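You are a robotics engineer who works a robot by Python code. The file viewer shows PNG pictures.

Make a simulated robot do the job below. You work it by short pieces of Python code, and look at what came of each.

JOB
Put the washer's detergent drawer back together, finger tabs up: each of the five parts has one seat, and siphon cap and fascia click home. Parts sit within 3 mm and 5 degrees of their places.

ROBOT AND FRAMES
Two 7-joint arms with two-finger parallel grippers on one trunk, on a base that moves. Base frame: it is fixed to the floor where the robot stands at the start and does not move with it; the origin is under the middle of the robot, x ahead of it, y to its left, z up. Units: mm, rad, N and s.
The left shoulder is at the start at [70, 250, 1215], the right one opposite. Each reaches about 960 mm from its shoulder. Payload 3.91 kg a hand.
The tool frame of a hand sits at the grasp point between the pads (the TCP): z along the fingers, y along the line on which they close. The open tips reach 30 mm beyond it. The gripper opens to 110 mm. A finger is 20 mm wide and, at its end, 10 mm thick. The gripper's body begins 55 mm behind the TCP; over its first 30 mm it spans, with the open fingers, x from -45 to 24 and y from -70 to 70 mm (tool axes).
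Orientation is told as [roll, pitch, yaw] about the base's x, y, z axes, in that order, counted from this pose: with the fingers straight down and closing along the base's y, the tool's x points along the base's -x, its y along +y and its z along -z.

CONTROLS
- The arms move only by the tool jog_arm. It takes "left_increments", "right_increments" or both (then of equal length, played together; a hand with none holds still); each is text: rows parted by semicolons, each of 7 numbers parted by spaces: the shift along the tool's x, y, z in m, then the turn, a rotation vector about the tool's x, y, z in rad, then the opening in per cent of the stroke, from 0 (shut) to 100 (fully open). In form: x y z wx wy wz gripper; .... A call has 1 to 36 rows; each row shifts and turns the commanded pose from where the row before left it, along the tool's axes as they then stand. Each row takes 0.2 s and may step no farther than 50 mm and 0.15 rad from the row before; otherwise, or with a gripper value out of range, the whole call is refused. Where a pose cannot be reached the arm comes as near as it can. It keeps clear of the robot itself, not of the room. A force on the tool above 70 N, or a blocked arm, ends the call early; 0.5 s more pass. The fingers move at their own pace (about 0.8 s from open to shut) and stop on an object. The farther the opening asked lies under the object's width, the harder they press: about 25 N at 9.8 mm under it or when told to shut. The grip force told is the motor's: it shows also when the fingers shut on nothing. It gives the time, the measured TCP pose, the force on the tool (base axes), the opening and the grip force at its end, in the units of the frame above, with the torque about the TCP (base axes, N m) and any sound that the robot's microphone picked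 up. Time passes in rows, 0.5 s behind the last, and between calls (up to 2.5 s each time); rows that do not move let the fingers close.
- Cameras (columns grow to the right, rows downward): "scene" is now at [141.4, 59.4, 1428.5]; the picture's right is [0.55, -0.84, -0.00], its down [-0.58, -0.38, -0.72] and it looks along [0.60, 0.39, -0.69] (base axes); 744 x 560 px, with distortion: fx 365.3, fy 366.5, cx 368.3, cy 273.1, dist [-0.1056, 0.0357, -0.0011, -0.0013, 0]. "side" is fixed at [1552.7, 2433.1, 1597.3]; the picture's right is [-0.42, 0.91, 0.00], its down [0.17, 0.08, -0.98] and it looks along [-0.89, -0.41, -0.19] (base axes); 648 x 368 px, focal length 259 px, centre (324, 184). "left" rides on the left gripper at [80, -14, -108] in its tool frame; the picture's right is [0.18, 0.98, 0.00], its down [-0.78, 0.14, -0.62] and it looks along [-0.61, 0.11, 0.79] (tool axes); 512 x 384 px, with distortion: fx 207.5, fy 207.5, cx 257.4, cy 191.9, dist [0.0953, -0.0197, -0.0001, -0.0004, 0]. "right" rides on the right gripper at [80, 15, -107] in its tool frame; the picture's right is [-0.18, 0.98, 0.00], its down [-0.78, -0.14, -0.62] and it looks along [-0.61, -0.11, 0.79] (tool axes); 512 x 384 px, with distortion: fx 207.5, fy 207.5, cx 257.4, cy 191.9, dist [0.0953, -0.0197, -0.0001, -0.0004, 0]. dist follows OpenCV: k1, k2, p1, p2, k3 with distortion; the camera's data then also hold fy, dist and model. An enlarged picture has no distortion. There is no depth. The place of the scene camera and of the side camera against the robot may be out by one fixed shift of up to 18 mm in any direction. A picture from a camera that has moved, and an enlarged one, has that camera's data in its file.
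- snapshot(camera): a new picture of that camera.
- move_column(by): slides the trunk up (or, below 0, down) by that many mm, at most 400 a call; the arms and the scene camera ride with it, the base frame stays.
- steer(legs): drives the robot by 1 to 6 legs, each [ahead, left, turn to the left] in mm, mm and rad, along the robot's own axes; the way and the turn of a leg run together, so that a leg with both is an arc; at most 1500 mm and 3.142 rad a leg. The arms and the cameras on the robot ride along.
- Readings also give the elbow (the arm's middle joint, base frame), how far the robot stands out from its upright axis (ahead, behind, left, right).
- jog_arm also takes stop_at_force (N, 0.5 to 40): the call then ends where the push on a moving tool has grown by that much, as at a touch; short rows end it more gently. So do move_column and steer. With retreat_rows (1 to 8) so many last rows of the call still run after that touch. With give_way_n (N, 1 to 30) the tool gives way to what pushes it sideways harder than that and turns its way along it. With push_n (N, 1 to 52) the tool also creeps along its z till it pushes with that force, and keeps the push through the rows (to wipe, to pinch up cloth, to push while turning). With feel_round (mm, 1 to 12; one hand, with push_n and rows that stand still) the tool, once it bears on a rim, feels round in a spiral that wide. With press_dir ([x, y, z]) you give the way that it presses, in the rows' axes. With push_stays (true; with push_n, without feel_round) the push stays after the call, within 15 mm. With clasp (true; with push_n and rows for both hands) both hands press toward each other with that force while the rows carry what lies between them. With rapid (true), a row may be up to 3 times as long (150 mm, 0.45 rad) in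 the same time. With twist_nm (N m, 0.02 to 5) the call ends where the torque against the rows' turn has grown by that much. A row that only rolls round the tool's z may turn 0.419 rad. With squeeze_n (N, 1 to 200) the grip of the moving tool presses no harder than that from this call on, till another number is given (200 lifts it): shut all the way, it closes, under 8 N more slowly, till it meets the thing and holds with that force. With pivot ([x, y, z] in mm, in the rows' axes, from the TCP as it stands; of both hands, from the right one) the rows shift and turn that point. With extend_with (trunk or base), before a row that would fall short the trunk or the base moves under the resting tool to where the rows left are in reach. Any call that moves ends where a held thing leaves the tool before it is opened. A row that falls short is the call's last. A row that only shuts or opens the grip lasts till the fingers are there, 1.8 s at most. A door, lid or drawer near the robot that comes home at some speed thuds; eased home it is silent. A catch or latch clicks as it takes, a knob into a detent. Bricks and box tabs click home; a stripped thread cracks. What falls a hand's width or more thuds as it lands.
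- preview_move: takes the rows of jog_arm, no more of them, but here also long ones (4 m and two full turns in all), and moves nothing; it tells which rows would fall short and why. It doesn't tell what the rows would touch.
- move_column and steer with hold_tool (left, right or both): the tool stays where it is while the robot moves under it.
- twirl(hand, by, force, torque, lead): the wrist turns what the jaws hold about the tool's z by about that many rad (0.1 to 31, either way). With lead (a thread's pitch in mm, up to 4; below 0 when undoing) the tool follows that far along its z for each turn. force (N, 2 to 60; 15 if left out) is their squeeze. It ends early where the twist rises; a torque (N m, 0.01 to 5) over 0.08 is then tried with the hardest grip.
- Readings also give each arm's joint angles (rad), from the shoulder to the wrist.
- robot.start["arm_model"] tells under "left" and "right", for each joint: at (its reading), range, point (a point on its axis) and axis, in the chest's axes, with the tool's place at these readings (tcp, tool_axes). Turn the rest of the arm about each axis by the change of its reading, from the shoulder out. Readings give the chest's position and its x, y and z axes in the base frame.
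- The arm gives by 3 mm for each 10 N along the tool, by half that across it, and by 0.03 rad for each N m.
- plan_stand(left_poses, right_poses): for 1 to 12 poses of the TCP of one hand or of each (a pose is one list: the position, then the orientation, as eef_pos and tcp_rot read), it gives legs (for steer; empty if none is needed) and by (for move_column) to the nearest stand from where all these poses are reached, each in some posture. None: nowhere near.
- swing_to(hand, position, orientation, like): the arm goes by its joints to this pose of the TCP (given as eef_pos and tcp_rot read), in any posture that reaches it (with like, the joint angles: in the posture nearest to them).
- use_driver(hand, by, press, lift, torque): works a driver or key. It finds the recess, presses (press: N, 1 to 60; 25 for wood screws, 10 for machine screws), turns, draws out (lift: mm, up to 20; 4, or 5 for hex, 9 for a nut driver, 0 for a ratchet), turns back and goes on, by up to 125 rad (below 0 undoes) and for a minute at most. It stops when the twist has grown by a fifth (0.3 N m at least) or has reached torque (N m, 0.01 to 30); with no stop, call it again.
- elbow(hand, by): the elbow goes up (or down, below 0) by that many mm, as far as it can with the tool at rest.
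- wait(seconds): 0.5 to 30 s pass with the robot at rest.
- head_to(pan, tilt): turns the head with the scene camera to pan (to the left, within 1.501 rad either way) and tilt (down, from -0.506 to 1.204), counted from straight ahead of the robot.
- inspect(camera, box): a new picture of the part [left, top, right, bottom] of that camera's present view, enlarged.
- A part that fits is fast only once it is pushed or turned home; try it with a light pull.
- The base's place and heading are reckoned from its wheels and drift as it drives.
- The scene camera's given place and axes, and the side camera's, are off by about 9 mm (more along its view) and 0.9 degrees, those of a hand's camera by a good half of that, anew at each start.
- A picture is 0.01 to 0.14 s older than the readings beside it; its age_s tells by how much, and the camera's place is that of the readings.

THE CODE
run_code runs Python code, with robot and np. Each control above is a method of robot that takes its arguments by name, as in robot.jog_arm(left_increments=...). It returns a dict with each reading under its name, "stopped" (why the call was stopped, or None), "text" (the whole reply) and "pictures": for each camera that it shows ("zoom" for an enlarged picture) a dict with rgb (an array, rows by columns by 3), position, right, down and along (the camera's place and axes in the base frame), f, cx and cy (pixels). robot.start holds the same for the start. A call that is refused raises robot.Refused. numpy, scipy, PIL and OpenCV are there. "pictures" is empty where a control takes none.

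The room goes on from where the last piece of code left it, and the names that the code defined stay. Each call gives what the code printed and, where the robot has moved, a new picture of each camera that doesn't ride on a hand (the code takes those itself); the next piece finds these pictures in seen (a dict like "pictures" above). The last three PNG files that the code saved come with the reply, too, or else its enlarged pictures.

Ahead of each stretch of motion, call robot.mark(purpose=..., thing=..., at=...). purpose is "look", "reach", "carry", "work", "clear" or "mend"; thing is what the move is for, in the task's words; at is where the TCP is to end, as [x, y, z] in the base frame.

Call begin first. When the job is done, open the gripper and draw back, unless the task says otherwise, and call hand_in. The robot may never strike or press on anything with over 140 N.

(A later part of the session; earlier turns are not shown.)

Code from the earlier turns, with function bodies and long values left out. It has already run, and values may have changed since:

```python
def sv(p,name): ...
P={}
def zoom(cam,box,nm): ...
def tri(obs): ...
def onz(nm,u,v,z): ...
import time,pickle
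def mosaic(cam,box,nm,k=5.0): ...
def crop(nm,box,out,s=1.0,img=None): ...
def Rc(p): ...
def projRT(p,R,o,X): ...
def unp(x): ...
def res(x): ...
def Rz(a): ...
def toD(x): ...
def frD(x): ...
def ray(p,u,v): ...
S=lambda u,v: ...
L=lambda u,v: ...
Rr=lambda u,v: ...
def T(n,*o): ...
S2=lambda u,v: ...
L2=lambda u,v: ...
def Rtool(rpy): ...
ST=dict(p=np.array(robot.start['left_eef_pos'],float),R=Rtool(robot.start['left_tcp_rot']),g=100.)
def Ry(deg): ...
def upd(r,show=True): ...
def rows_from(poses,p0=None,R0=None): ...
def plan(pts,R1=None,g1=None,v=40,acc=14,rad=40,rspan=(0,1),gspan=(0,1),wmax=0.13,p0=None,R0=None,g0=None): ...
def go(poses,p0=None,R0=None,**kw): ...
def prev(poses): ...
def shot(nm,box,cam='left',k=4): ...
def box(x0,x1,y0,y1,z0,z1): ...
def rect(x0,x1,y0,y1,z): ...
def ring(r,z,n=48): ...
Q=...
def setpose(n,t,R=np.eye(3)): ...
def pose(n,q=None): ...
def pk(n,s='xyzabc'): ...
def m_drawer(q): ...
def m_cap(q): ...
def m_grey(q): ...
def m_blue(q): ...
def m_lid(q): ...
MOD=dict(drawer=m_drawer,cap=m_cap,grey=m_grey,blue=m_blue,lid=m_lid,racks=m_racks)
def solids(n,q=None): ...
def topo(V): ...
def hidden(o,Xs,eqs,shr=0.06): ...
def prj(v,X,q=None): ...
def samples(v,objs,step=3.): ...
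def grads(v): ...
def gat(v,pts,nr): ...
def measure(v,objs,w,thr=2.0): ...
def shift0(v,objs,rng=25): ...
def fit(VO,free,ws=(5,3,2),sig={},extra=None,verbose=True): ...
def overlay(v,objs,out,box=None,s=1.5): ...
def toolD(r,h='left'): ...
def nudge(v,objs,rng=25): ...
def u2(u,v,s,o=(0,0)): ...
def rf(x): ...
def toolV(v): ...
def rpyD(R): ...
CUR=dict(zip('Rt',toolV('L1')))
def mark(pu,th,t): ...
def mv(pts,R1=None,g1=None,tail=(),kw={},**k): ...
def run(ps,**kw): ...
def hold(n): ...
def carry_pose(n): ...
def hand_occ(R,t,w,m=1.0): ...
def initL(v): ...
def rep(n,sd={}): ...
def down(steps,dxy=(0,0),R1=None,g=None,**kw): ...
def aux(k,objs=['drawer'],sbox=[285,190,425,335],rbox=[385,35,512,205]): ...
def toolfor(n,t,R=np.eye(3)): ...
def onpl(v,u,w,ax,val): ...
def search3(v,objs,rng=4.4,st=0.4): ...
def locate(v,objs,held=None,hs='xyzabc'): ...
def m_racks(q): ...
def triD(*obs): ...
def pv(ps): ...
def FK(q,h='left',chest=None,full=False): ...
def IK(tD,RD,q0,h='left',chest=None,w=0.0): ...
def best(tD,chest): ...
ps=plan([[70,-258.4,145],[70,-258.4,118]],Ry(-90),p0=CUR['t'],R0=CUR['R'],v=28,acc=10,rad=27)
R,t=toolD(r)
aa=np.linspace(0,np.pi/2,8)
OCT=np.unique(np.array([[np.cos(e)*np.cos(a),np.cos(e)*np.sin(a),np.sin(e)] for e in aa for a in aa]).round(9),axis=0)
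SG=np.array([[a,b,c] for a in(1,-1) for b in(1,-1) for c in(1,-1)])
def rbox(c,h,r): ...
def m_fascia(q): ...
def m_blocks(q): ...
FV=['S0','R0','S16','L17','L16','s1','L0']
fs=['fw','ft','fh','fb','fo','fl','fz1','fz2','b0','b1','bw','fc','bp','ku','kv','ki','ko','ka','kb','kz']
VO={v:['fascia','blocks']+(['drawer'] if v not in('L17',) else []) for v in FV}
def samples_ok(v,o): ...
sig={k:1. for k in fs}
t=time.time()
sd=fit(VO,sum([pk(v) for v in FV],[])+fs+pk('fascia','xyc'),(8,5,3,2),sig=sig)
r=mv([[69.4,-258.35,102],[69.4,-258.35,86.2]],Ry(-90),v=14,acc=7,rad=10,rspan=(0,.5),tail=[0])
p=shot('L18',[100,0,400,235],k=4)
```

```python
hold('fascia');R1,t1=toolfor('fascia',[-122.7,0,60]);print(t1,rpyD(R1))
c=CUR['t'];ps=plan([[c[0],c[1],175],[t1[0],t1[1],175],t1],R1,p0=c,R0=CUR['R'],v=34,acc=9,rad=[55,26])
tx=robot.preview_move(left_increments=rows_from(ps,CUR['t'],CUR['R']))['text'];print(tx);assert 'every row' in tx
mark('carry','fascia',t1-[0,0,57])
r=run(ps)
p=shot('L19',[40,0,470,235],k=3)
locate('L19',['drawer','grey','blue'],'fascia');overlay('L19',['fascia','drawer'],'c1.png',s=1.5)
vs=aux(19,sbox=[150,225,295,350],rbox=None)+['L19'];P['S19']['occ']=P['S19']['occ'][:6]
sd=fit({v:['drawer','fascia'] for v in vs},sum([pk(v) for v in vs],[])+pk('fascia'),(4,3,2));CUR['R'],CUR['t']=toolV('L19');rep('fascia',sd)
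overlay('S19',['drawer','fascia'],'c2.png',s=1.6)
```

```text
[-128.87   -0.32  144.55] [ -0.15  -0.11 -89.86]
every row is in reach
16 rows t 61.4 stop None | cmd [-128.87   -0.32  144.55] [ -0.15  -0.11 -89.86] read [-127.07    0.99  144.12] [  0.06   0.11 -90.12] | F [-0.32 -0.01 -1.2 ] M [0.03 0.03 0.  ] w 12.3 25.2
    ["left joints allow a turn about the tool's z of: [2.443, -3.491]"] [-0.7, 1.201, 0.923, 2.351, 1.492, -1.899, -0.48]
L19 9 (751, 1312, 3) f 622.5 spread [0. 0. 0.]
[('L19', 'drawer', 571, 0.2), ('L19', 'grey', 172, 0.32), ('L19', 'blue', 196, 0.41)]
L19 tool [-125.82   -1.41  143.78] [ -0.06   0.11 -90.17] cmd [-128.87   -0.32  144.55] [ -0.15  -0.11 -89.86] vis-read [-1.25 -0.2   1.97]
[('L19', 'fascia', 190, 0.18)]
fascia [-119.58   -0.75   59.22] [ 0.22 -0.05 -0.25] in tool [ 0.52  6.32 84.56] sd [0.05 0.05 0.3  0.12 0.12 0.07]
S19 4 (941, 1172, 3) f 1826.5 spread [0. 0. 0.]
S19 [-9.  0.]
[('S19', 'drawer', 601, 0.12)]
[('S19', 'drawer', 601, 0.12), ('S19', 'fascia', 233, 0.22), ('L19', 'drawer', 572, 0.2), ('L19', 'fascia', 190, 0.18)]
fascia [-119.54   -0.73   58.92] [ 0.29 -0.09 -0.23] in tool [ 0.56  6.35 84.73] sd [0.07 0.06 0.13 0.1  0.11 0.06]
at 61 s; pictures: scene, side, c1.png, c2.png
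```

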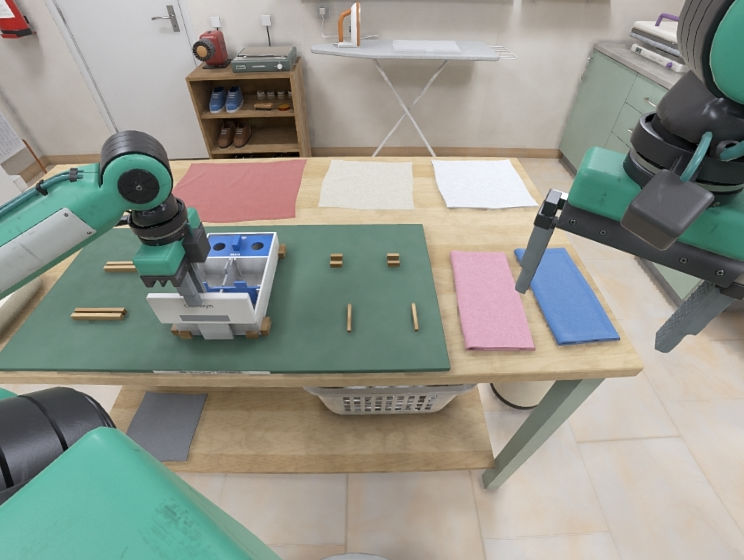

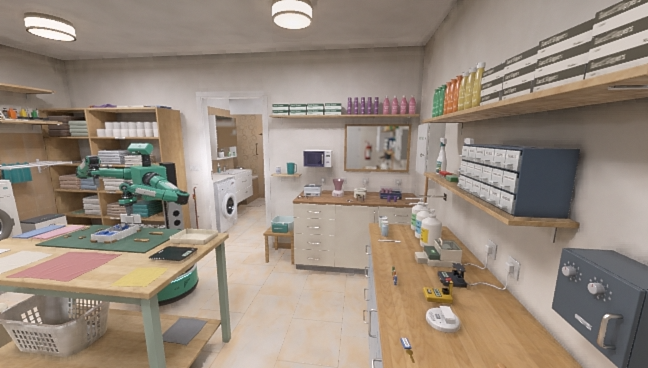

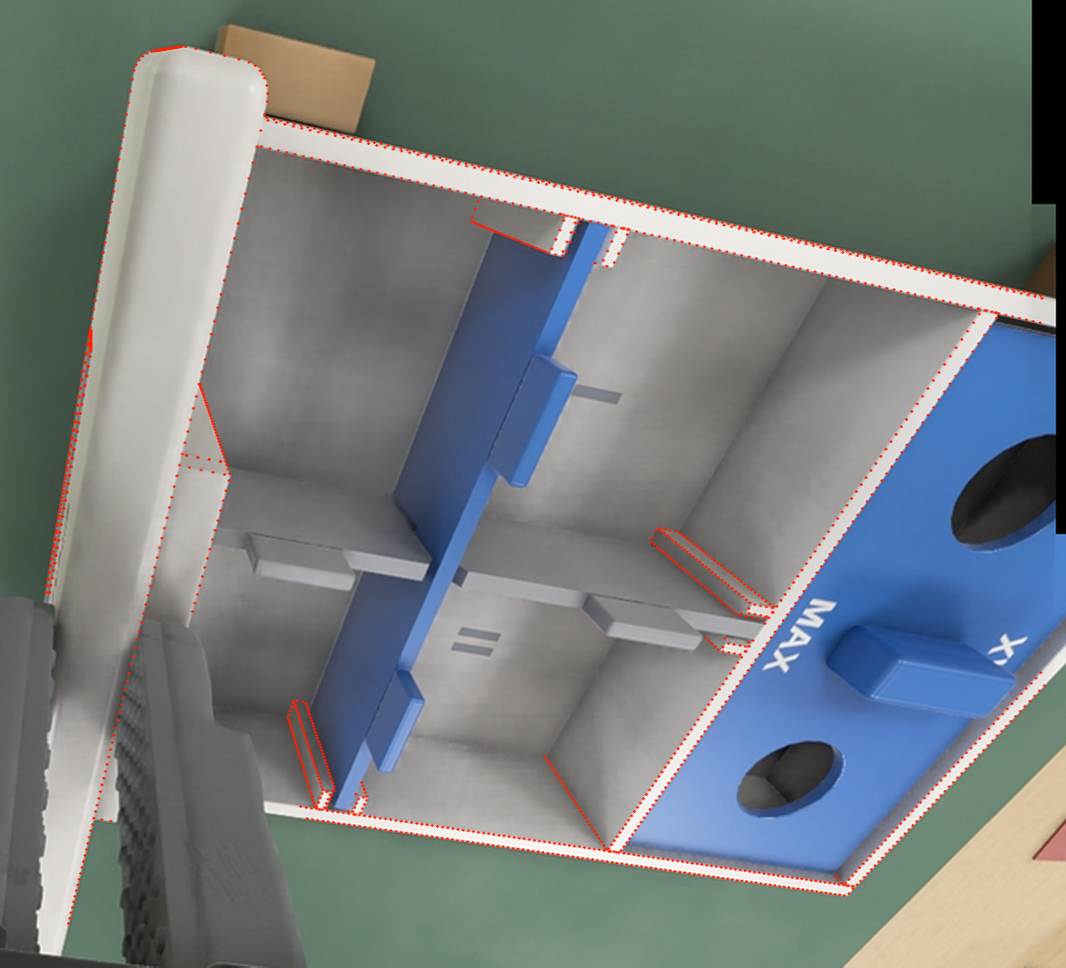

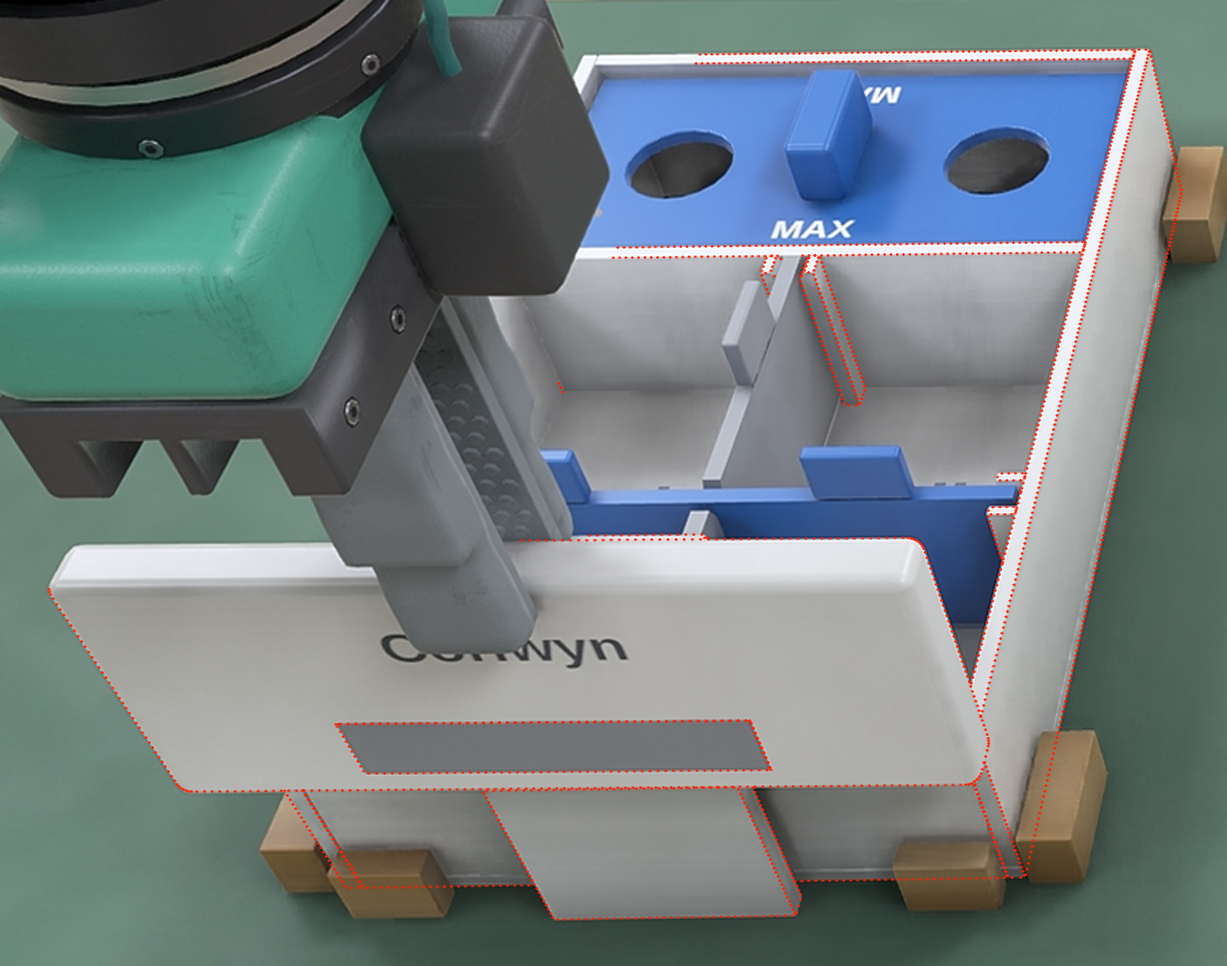

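```python
print(ST['r']['left_elbow']);OFF=np.array([-1.8,0.6,2.1])
hold('fascia');R1,t1=toolfor('fascia',[-122.35,-0.05,58.9]);print(t1,rpyD(R1))
r=down([1.5,2,2.5,3,3,4]+[5]*5+[4,3],(t1-CUR['t'])[:2],R1,stop_at_force=8)
p=shot('L20',[40,0,470,235],k=3)
locate('L20',['drawer','grey','blue'],'fascia');overlay('L20',['fascia','drawer'],'c1.png',s=1.2)
```

```text
[203.5, 557.9, 1110.6]
[-128.54   -0.37  143.64] [ -0.11  -0.16 -89.94]
13 rows t 63.2 stop stopped in row 7 (left hand): the force on the tool changed by as much as was asked; the commanded pose now lies on the row's line, as far along as the tool got | cmd [-128.54   -0.37   95.64] [ -0.11  -0.16 -89.94] read [-128.37   -0.63  136.22] [ -0.11  -0.29 -89.9 ] | F [ 0.56 -0.9   0.8 ] M [ 0.08 -0.04 -0.03] w 12.3 25.2
    ["left joints allow a turn about the tool's z of: [2.443, -3.491]", "stopped in row 7 (left hand): the force on the tool changed by as much as was asked; the commanded pose now lies on the row's line, as far along as the tool got"] [-0.703, 1.178, 0.911, 2.356, 1.473, -1.89, -0.492]
L20 9 (751, 1312, 3) f 622.5 spread [0. 0. 0.]
[('L20', 'drawer', 581, 0.18), ('L20', 'grey', 177, 0.32), ('L20', 'blue', 191, 0.38)]
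L20 tool [-127.76    0.09  135.9 ] [ -0.14  -0.33 -90.08] cmd [-128.54   -0.37  136.22] [ -0.11  -0.16 -89.94] vis-read [-1.2   1.32  1.78]
[('L20', 'fascia', 185, 0.22)]
fascia [-121.22    0.19   51.41] [-0.16 -0.38 -0.13] in tool [ 0.59  6.75 84.48] sd [0.06 0.06 0.31 0.13 0.13 0.07]
at 63 s; pictures: scene, side, c1.png
```

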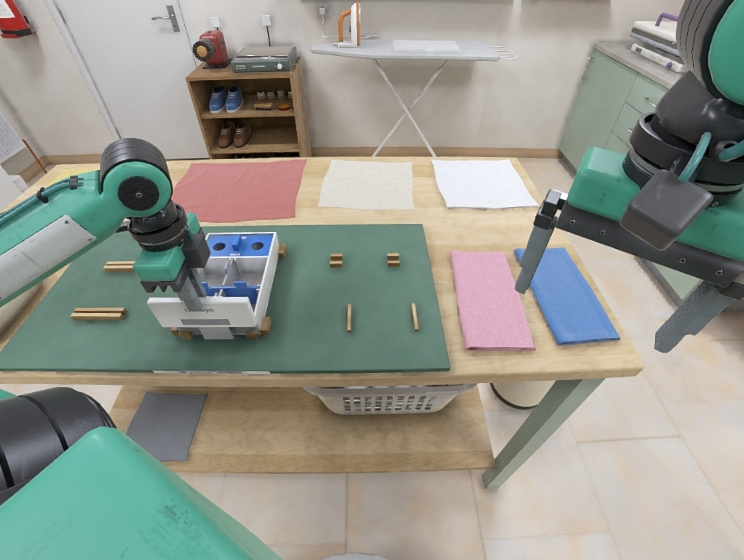

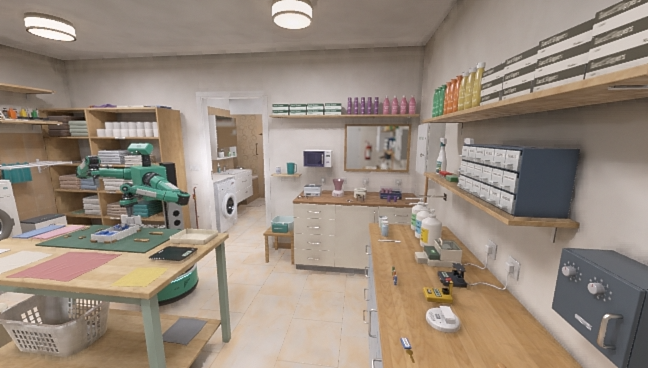

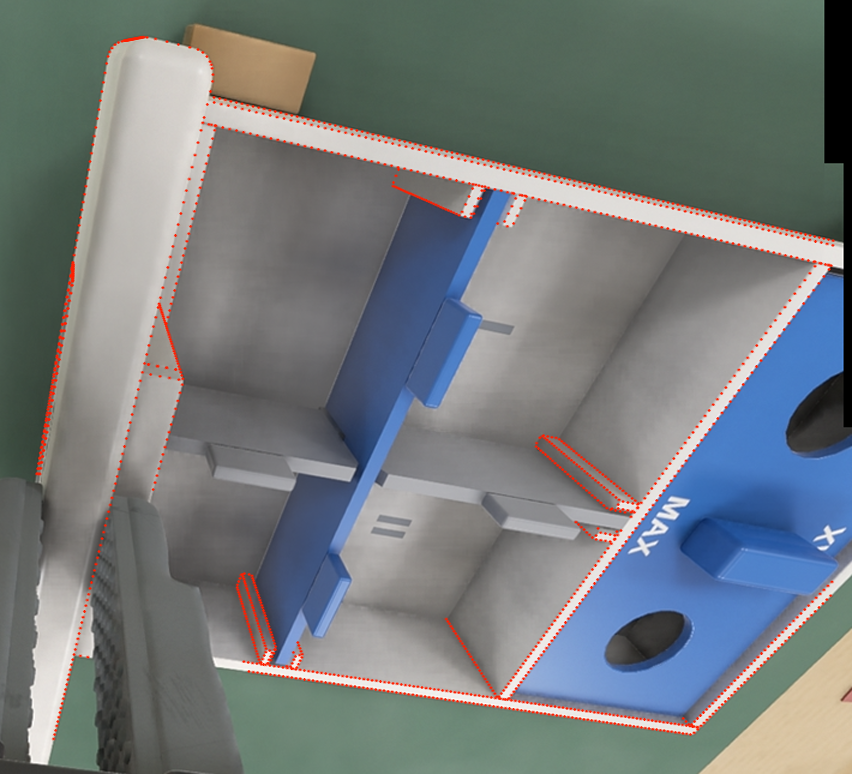

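```python
hold('fascia');mark('mend','fascia',CUR['t']+[-1.9,0,-40])
r=down([-0.8,0.3,1.5,2,3,3,4]+[5]*4+[4,3],(-1.9,-0.1),stop_at_force=8)
p=shot('L21',[40,0,470,235],k=3)
locate('L21',['drawer','grey','blue'],'fascia');overlay('L21',['fascia','drawer'],'c1.png',s=1.2)
```

```text
13 rows t 66.3 stop None | cmd [-129.66   -0.01   95.9 ] [ -0.14  -0.33 -90.08] read [-129.79   -1.86   95.82] [  0.06  -0.29 -89.84] | F [ 2.74  0.42 -0.1 ] M [ 0.05 -0.11  0.09] w 12.3 24.9
    ["left joints allow a turn about the tool's z of: [2.443, -3.491]"] [-0.813, 1.168, 0.867, 2.356, 1.382, -1.765, -0.51]
L21 9 (751, 1312, 3) f 622.5 spread [0. 0. 0.]
[('L21', 'drawer', 616, 0.23), ('L21', 'grey', 185, 0.36), ('L21', 'blue', 169, 0.42)]
L21 tool [-129.87   -0.29   95.84] [  0.05  -0.4  -90.03] cmd [-129.66   -0.01   95.9 ] [ -0.14  -0.33 -90.08] vis-read [-1.88  2.17  2.13]
[('L21', 'fascia', 184, 0.22)]
fascia [-123.     -0.26   11.29] [-0.2  -0.6  -0.07] in tool [ 0.62  6.79 84.55] sd [0.06 0.05 0.28 0.13 0.12 0.07]
at 66 s; pictures: scene, side, c1.png
```

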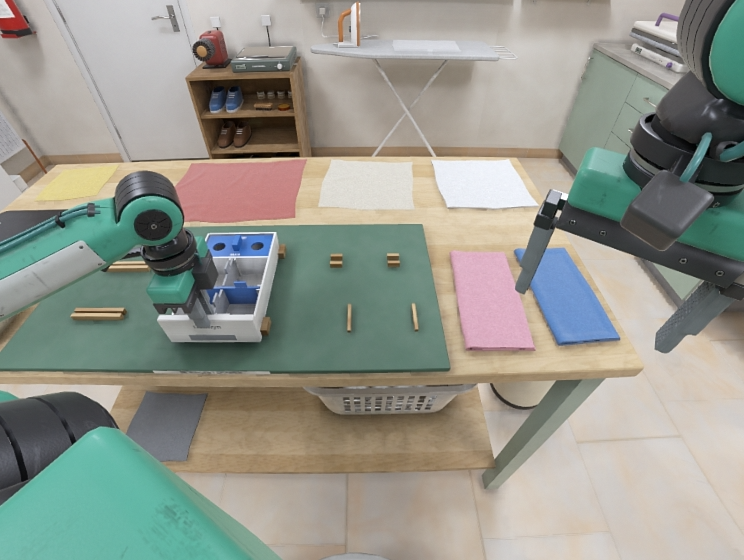

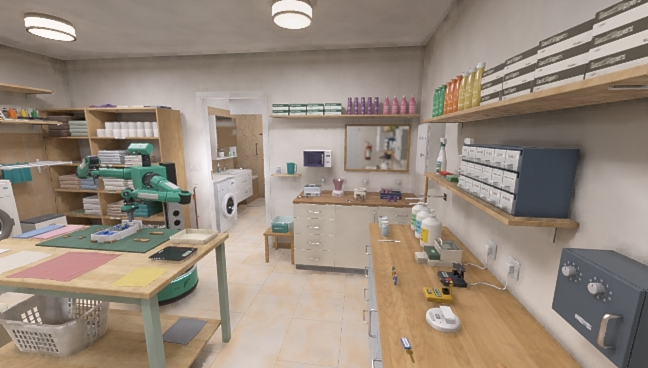

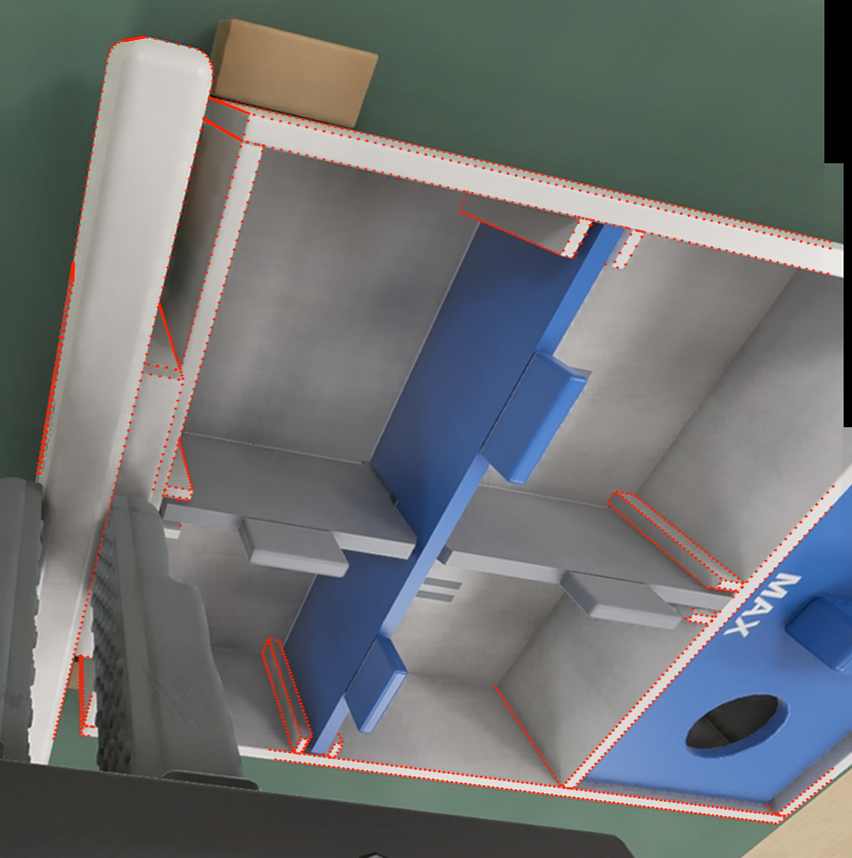

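```python
hold('fascia');mark('work','fascia',CUR['t']+[0.4,0,-8])
r=down([2]*11,(0.4,0.),stop_at_force=26)
p=shot('L22',[40,0,470,235],k=3)
locate('L22',['drawer','grey','blue'],'fascia');overlay('L22',['fascia','drawer'],'c1.png',s=1.2)
```

```text
11 rows t 68.9 stop stopped in row 11 (left hand): the force on the tool changed by as much as was asked; the commanded pose now lies on the row's line, as far along as the tool got | cmd [-129.47   -0.29   73.84] [  0.05  -0.4  -90.03] read [-129.33   -1.38   87.62] [ -0.    -0.29 -89.95] | F [4.23 0.17 0.3 ] M [ 0.02 -0.07 -0.09] w 12.3 25.4
    ["left joints allow a turn about the tool's z of: [2.443, -3.491]", 'heard: snap', "stopped in row 11 (left hand): the force on the tool changed by as much as was asked; the commanded pose now lies on the row's line, as far along as the tool got"] [-0.813, 1.162, 0.846, 2.351, 1.367, -1.751, -0.517]
L22 9 (751, 1312, 3) f 622.5 spread [0. 0. 0.]
[('L22', 'drawer', 550, 0.23), ('L22', 'grey', 185, 0.45), ('L22', 'blue', 173, 0.4)]
L22 tool [-128.96   -0.22   88.41] [ -0.07  -0.36 -90.08] cmd [-129.47   -0.29   87.62] [  0.05  -0.4  -90.03] vis-read [-1.44  1.76  2.9 ]
[('L22', 'fascia', 188, 0.22)]
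fascia [-122.83   -0.14    3.01] [-0.17  0.2  -0.09] in tool [ 0.63  6.24 85.4 ] sd [0.05 0.05 0.51 0.13 0.16 0.07]
at 69 s; pictures: scene, side, c1.png
```

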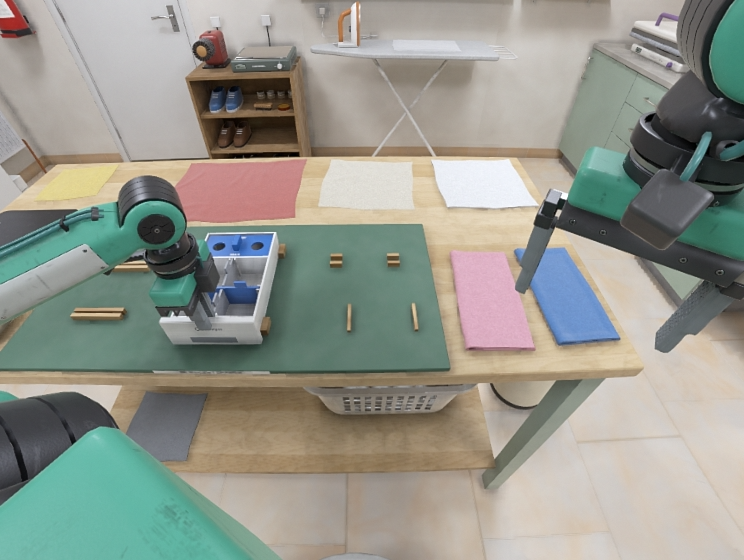

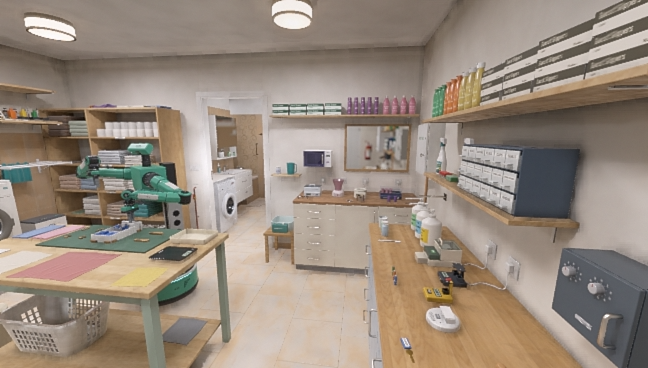

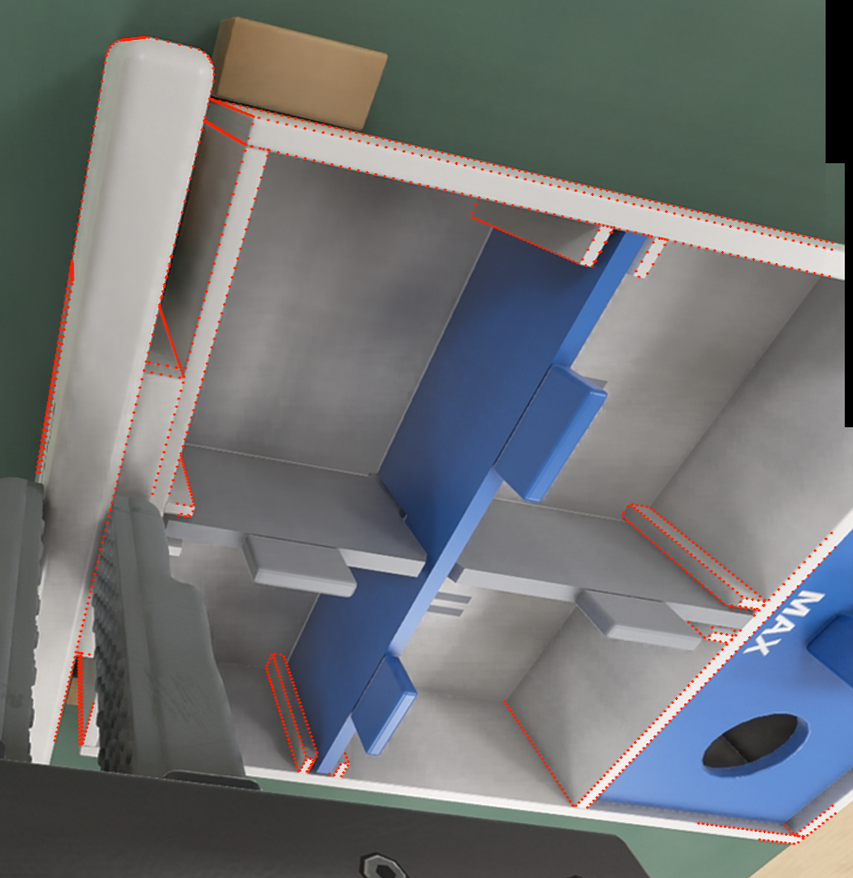

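```python
mark('work','fascia',CUR['t']+[0.4,0,2])
r=down([-1,-1,0,0,0],(0.4,0))
p=shot('L23',[40,0,470,235],k=3)
locate('L23',['drawer','grey','blue'],'fascia');crop('L23',[0,0,2000,2000],'c1.png',.6)
```

```text
5 rows t 70.1 stop None | cmd [-128.56   -0.22   90.41] [ -0.07  -0.36 -90.08] read [-129.89   -0.48   88.42] [  0.    -0.29 -90.01] | F [ 1.3  -0.19 -2.1 ] M [-0.07 -0.04 -0.05] w 12.3 25.7
    ['left_mean force: [1.34, -0.09, -2.85]', 'right_mean force: [-0.11, 0.14, -0.11]', "left joints allow a turn about the tool's z of: [2.443, -3.491]"] [-0.813, 1.161, 0.848, 2.353, 1.365, -1.752, -0.518]
L23 9 (751, 1312, 3) f 622.5 spread [0. 0. 0.]
[('L23', 'drawer', 466, 0.25), ('L23', 'grey', 182, 0.44), ('L23', 'blue', 172, 0.4)]
L23 tool [-128.97   -0.21   88.45] [ -0.03  -0.36 -90.07] cmd [-128.56   -0.22   90.41] [ -0.07  -0.36 -90.08] vis-read [-0.88  0.87  2.13]
[('L23', 'fascia', 188, 0.21)]
fascia [-122.84   -0.13    2.93] [-0.18  0.23 -0.1 ] in tool [ 0.62  6.17 85.51] sd [0.05 0.05 0.44 0.13 0.14 0.07]
at 70 s; pictures: scene, side, c1.png
```

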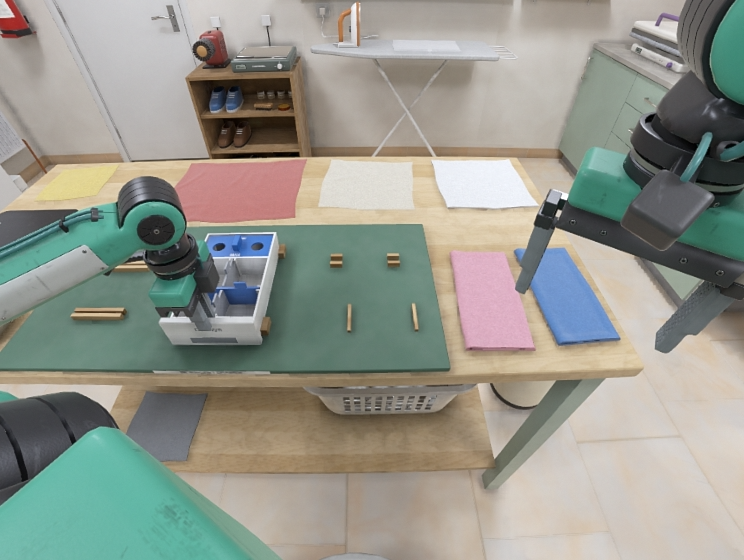

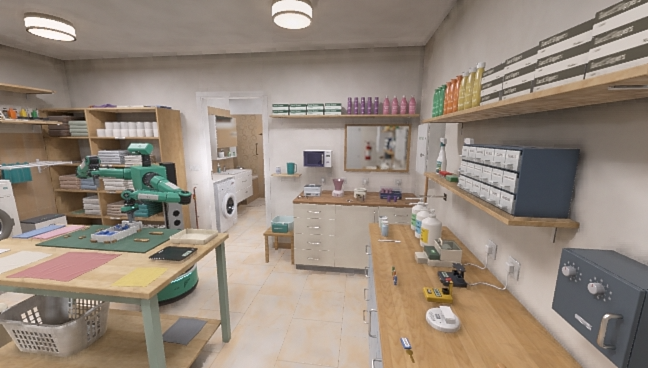

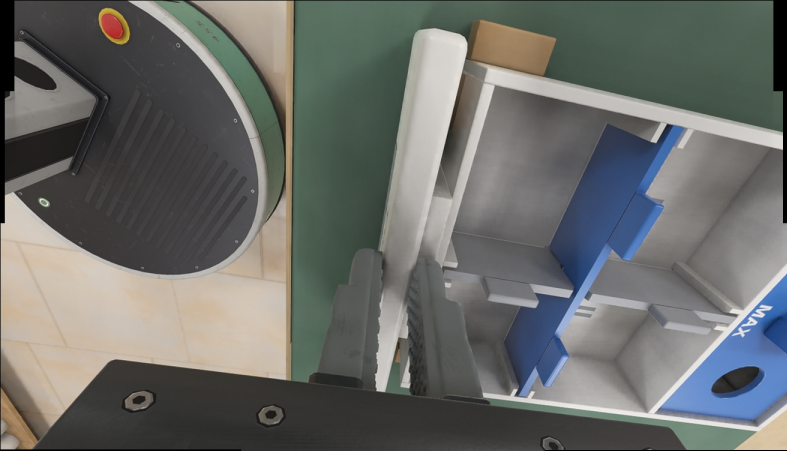

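```python
c=CUR['t']
ps=[(c,CUR['R'],26)]+plan([[c[0],c[1],160],[-70,70,230]],None,100,p0=c,R0=CUR['R'],g0=26,v=34,acc=10,rad=40,gspan=(.3,1))
tx=robot.preview_move(left_increments=rows_from(ps,CUR['t'],CUR['R']))['text'];print(tx);assert 'every row' in tx
mark('clear','fascia',ps[-1][0]);r=run(ps)
p=shot('L24',[60,40,450,240],k=4)
locate('L24',['drawer'])
vs=aux(24,sbox=[150,222,295,352],rbox=None)+['L24'];P['S24']['occ']=P['S24']['occ'][:6]
ob=['grey','blue','lid','fascia']
sd=fit({v:['drawer']+ob for v in vs},sum([pk(v) for v in vs+ob],[]),(4,3,2),sig={k:1. for n in ob for k in pk(n)})
for n in ob: rep(n,sd)
sv(P['S24'],'c1.png');sv(P['L24'],'c2.png');zoom('side',[85,218,140,245],'c3')
```

```text
every row is in reach
10 rows t 72.8 stop None | cmd [-70.  70. 230.] [ -0.03  -0.36 -90.07] read [-70.06  70.63 231.72] [  0.11  -0.29 -90.01] | F [1.07 0.41 0.2 ] M [-0.01 -0.01  0.01] w 110.1 0.1
    ["left joints allow a turn about the tool's z of: [2.269, -3.665]"] [-0.939, 1.265, 1.379, 2.107, 1.628, -2.012, -0.716]
L24 12 (892, 1608, 3) f 830.0 spread [0. 0. 0.]
[('L24', 'drawer', 861, 0.14)]
L24 tool [-70.32  70.42 230.74] [  0.03  -0.26 -90.13] cmd [-70.  70. 230.] [ -0.03  -0.36 -90.07] vis-read [-2.06  0.39  1.13]
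S24 4 (957, 1172, 3) f 1826.5 spread [0. 0. 0.]
S24 [-9.  2.]
[('S24', 'drawer', 776, 0.11)]
[('S24', 'drawer', 780, 0.11), ('S24', 'grey', 181, 0.32), ('S24', 'blue', 190, 0.21), ('S24', 'lid', 109, 0.27), ('S24', 'fascia', 287, 0.18), ('L24', 'drawer', 859, 0.13), ('L24', 'grey', 200, 0.28), ('L24', 'blue', 199, 0.24), ('L24', 'lid', 66, 0.41), ('L24', 'fascia', 264, 0.21)]
grey [-44.09   0.53   6.11] [-0.04 -0.48 89.97] in tool [-68.82  26.28 224.96] sd [0.1  0.07 0.06 0.17 0.16 0.06]
blue [-44.09   0.71   6.1 ] [ 0.05 -0.13  0.01] in tool [-68.65  26.28 224.97] sd [0.06 0.09 0.08 0.15 0.15 0.08]
lid [74.27 -0.39 42.69] [ 0.05 -0.63  0.2 ] in tool [-69.63 144.66 188.44] sd [0.16 0.05 0.12 0.19 0.45 0.2 ]
fascia [-122.77   -0.02    3.83] [-0.01  0.06 -0.03] in tool [-69.55 -52.4  227.2 ] sd [0.06 0.06 0.07 0.12 0.11 0.05]
c3 {'f': 3054.6, 'cx': 2815.9, 'cy': -375.6} (368, 648, 3)
at 73 s; pictures: scene, side, c1.png, c2.png, c3.png
```

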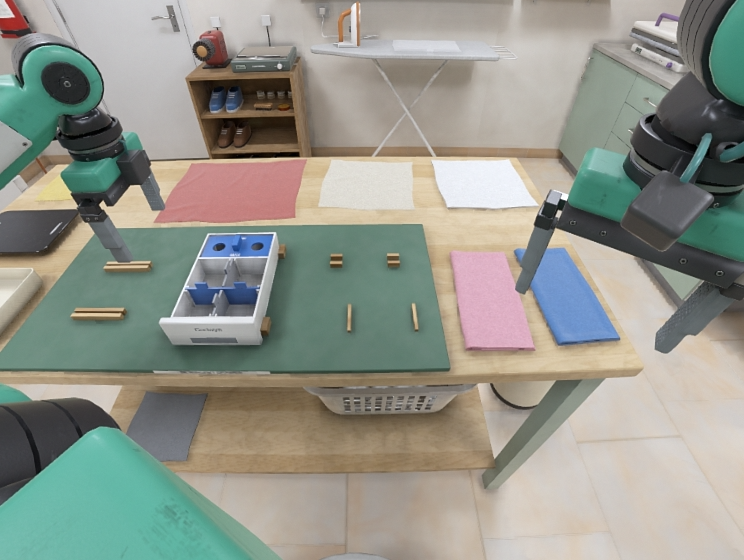

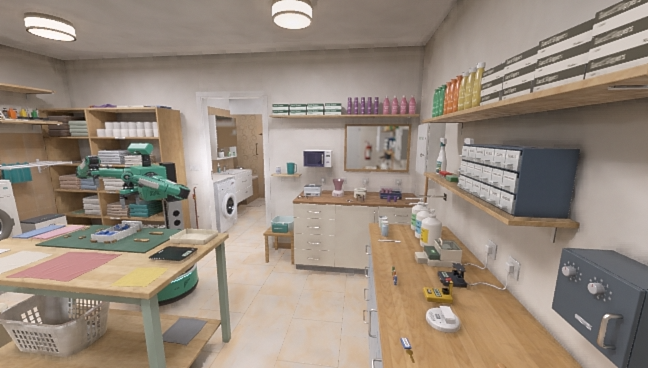

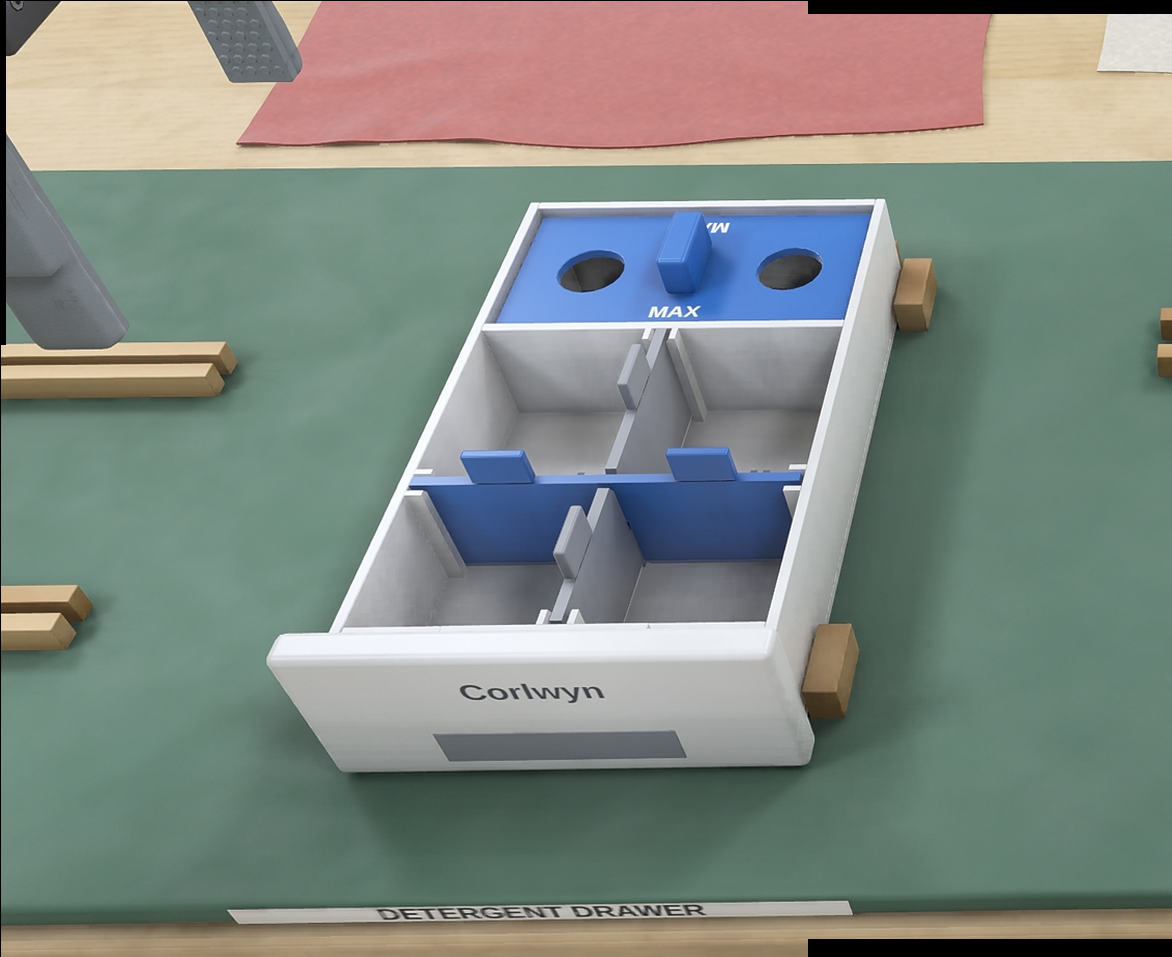

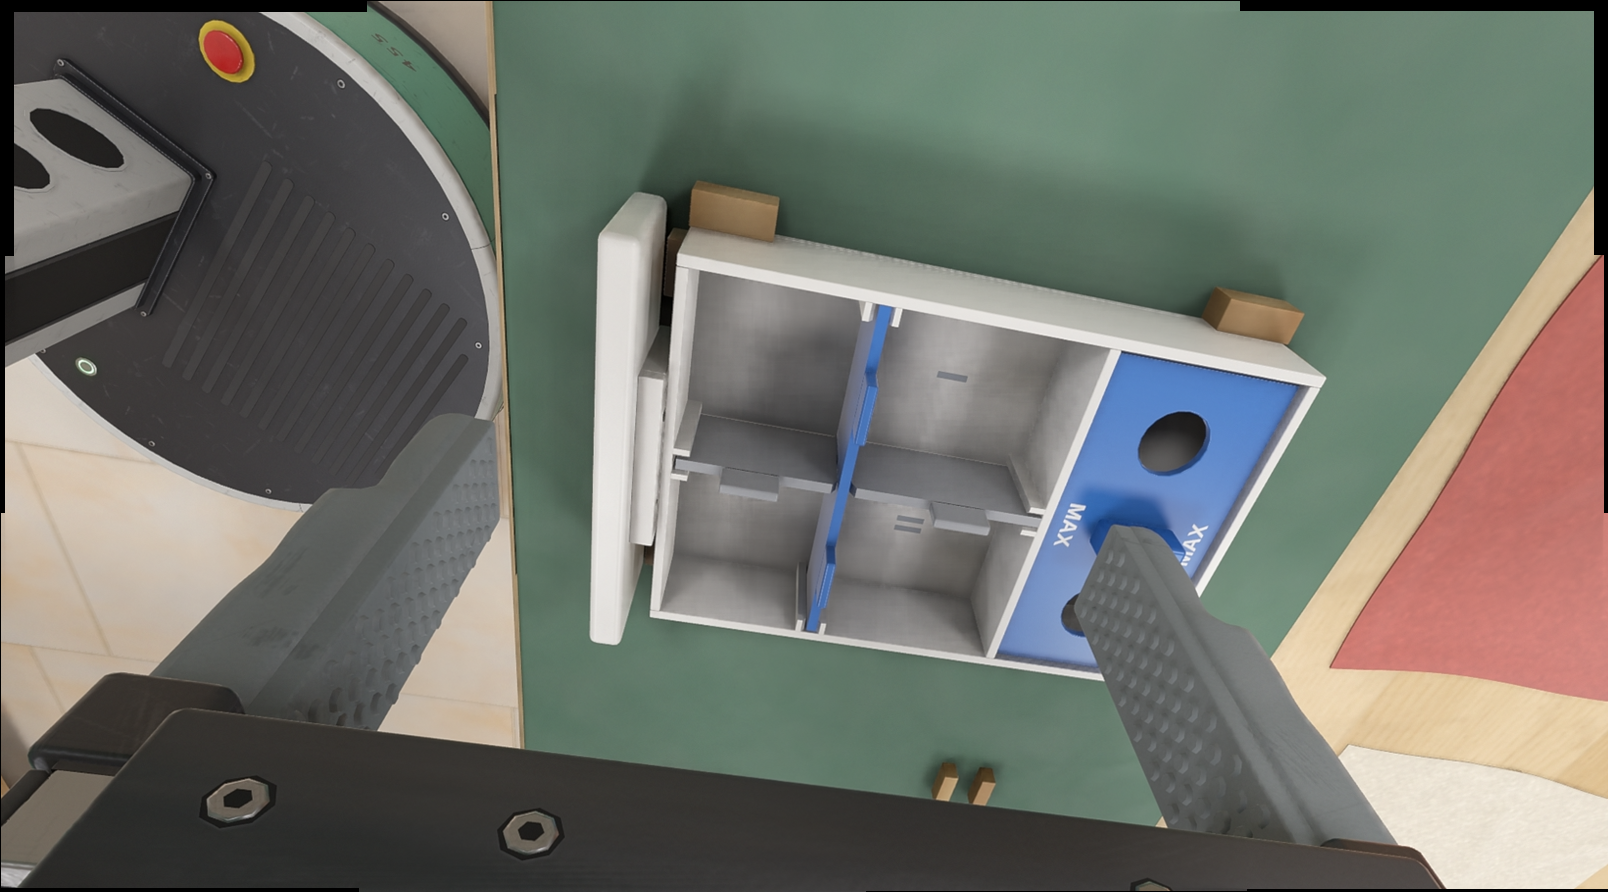

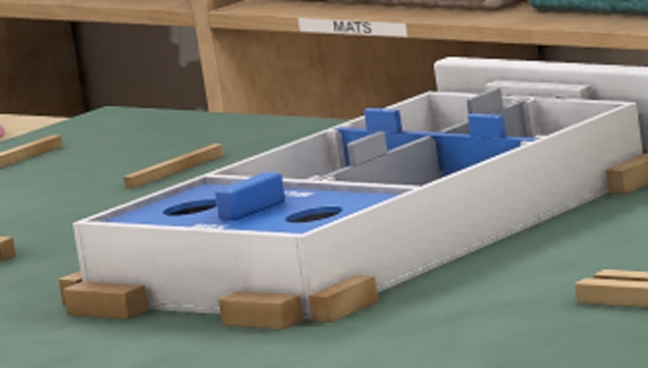

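Request:
hand_in()

```text
Handed in.
```

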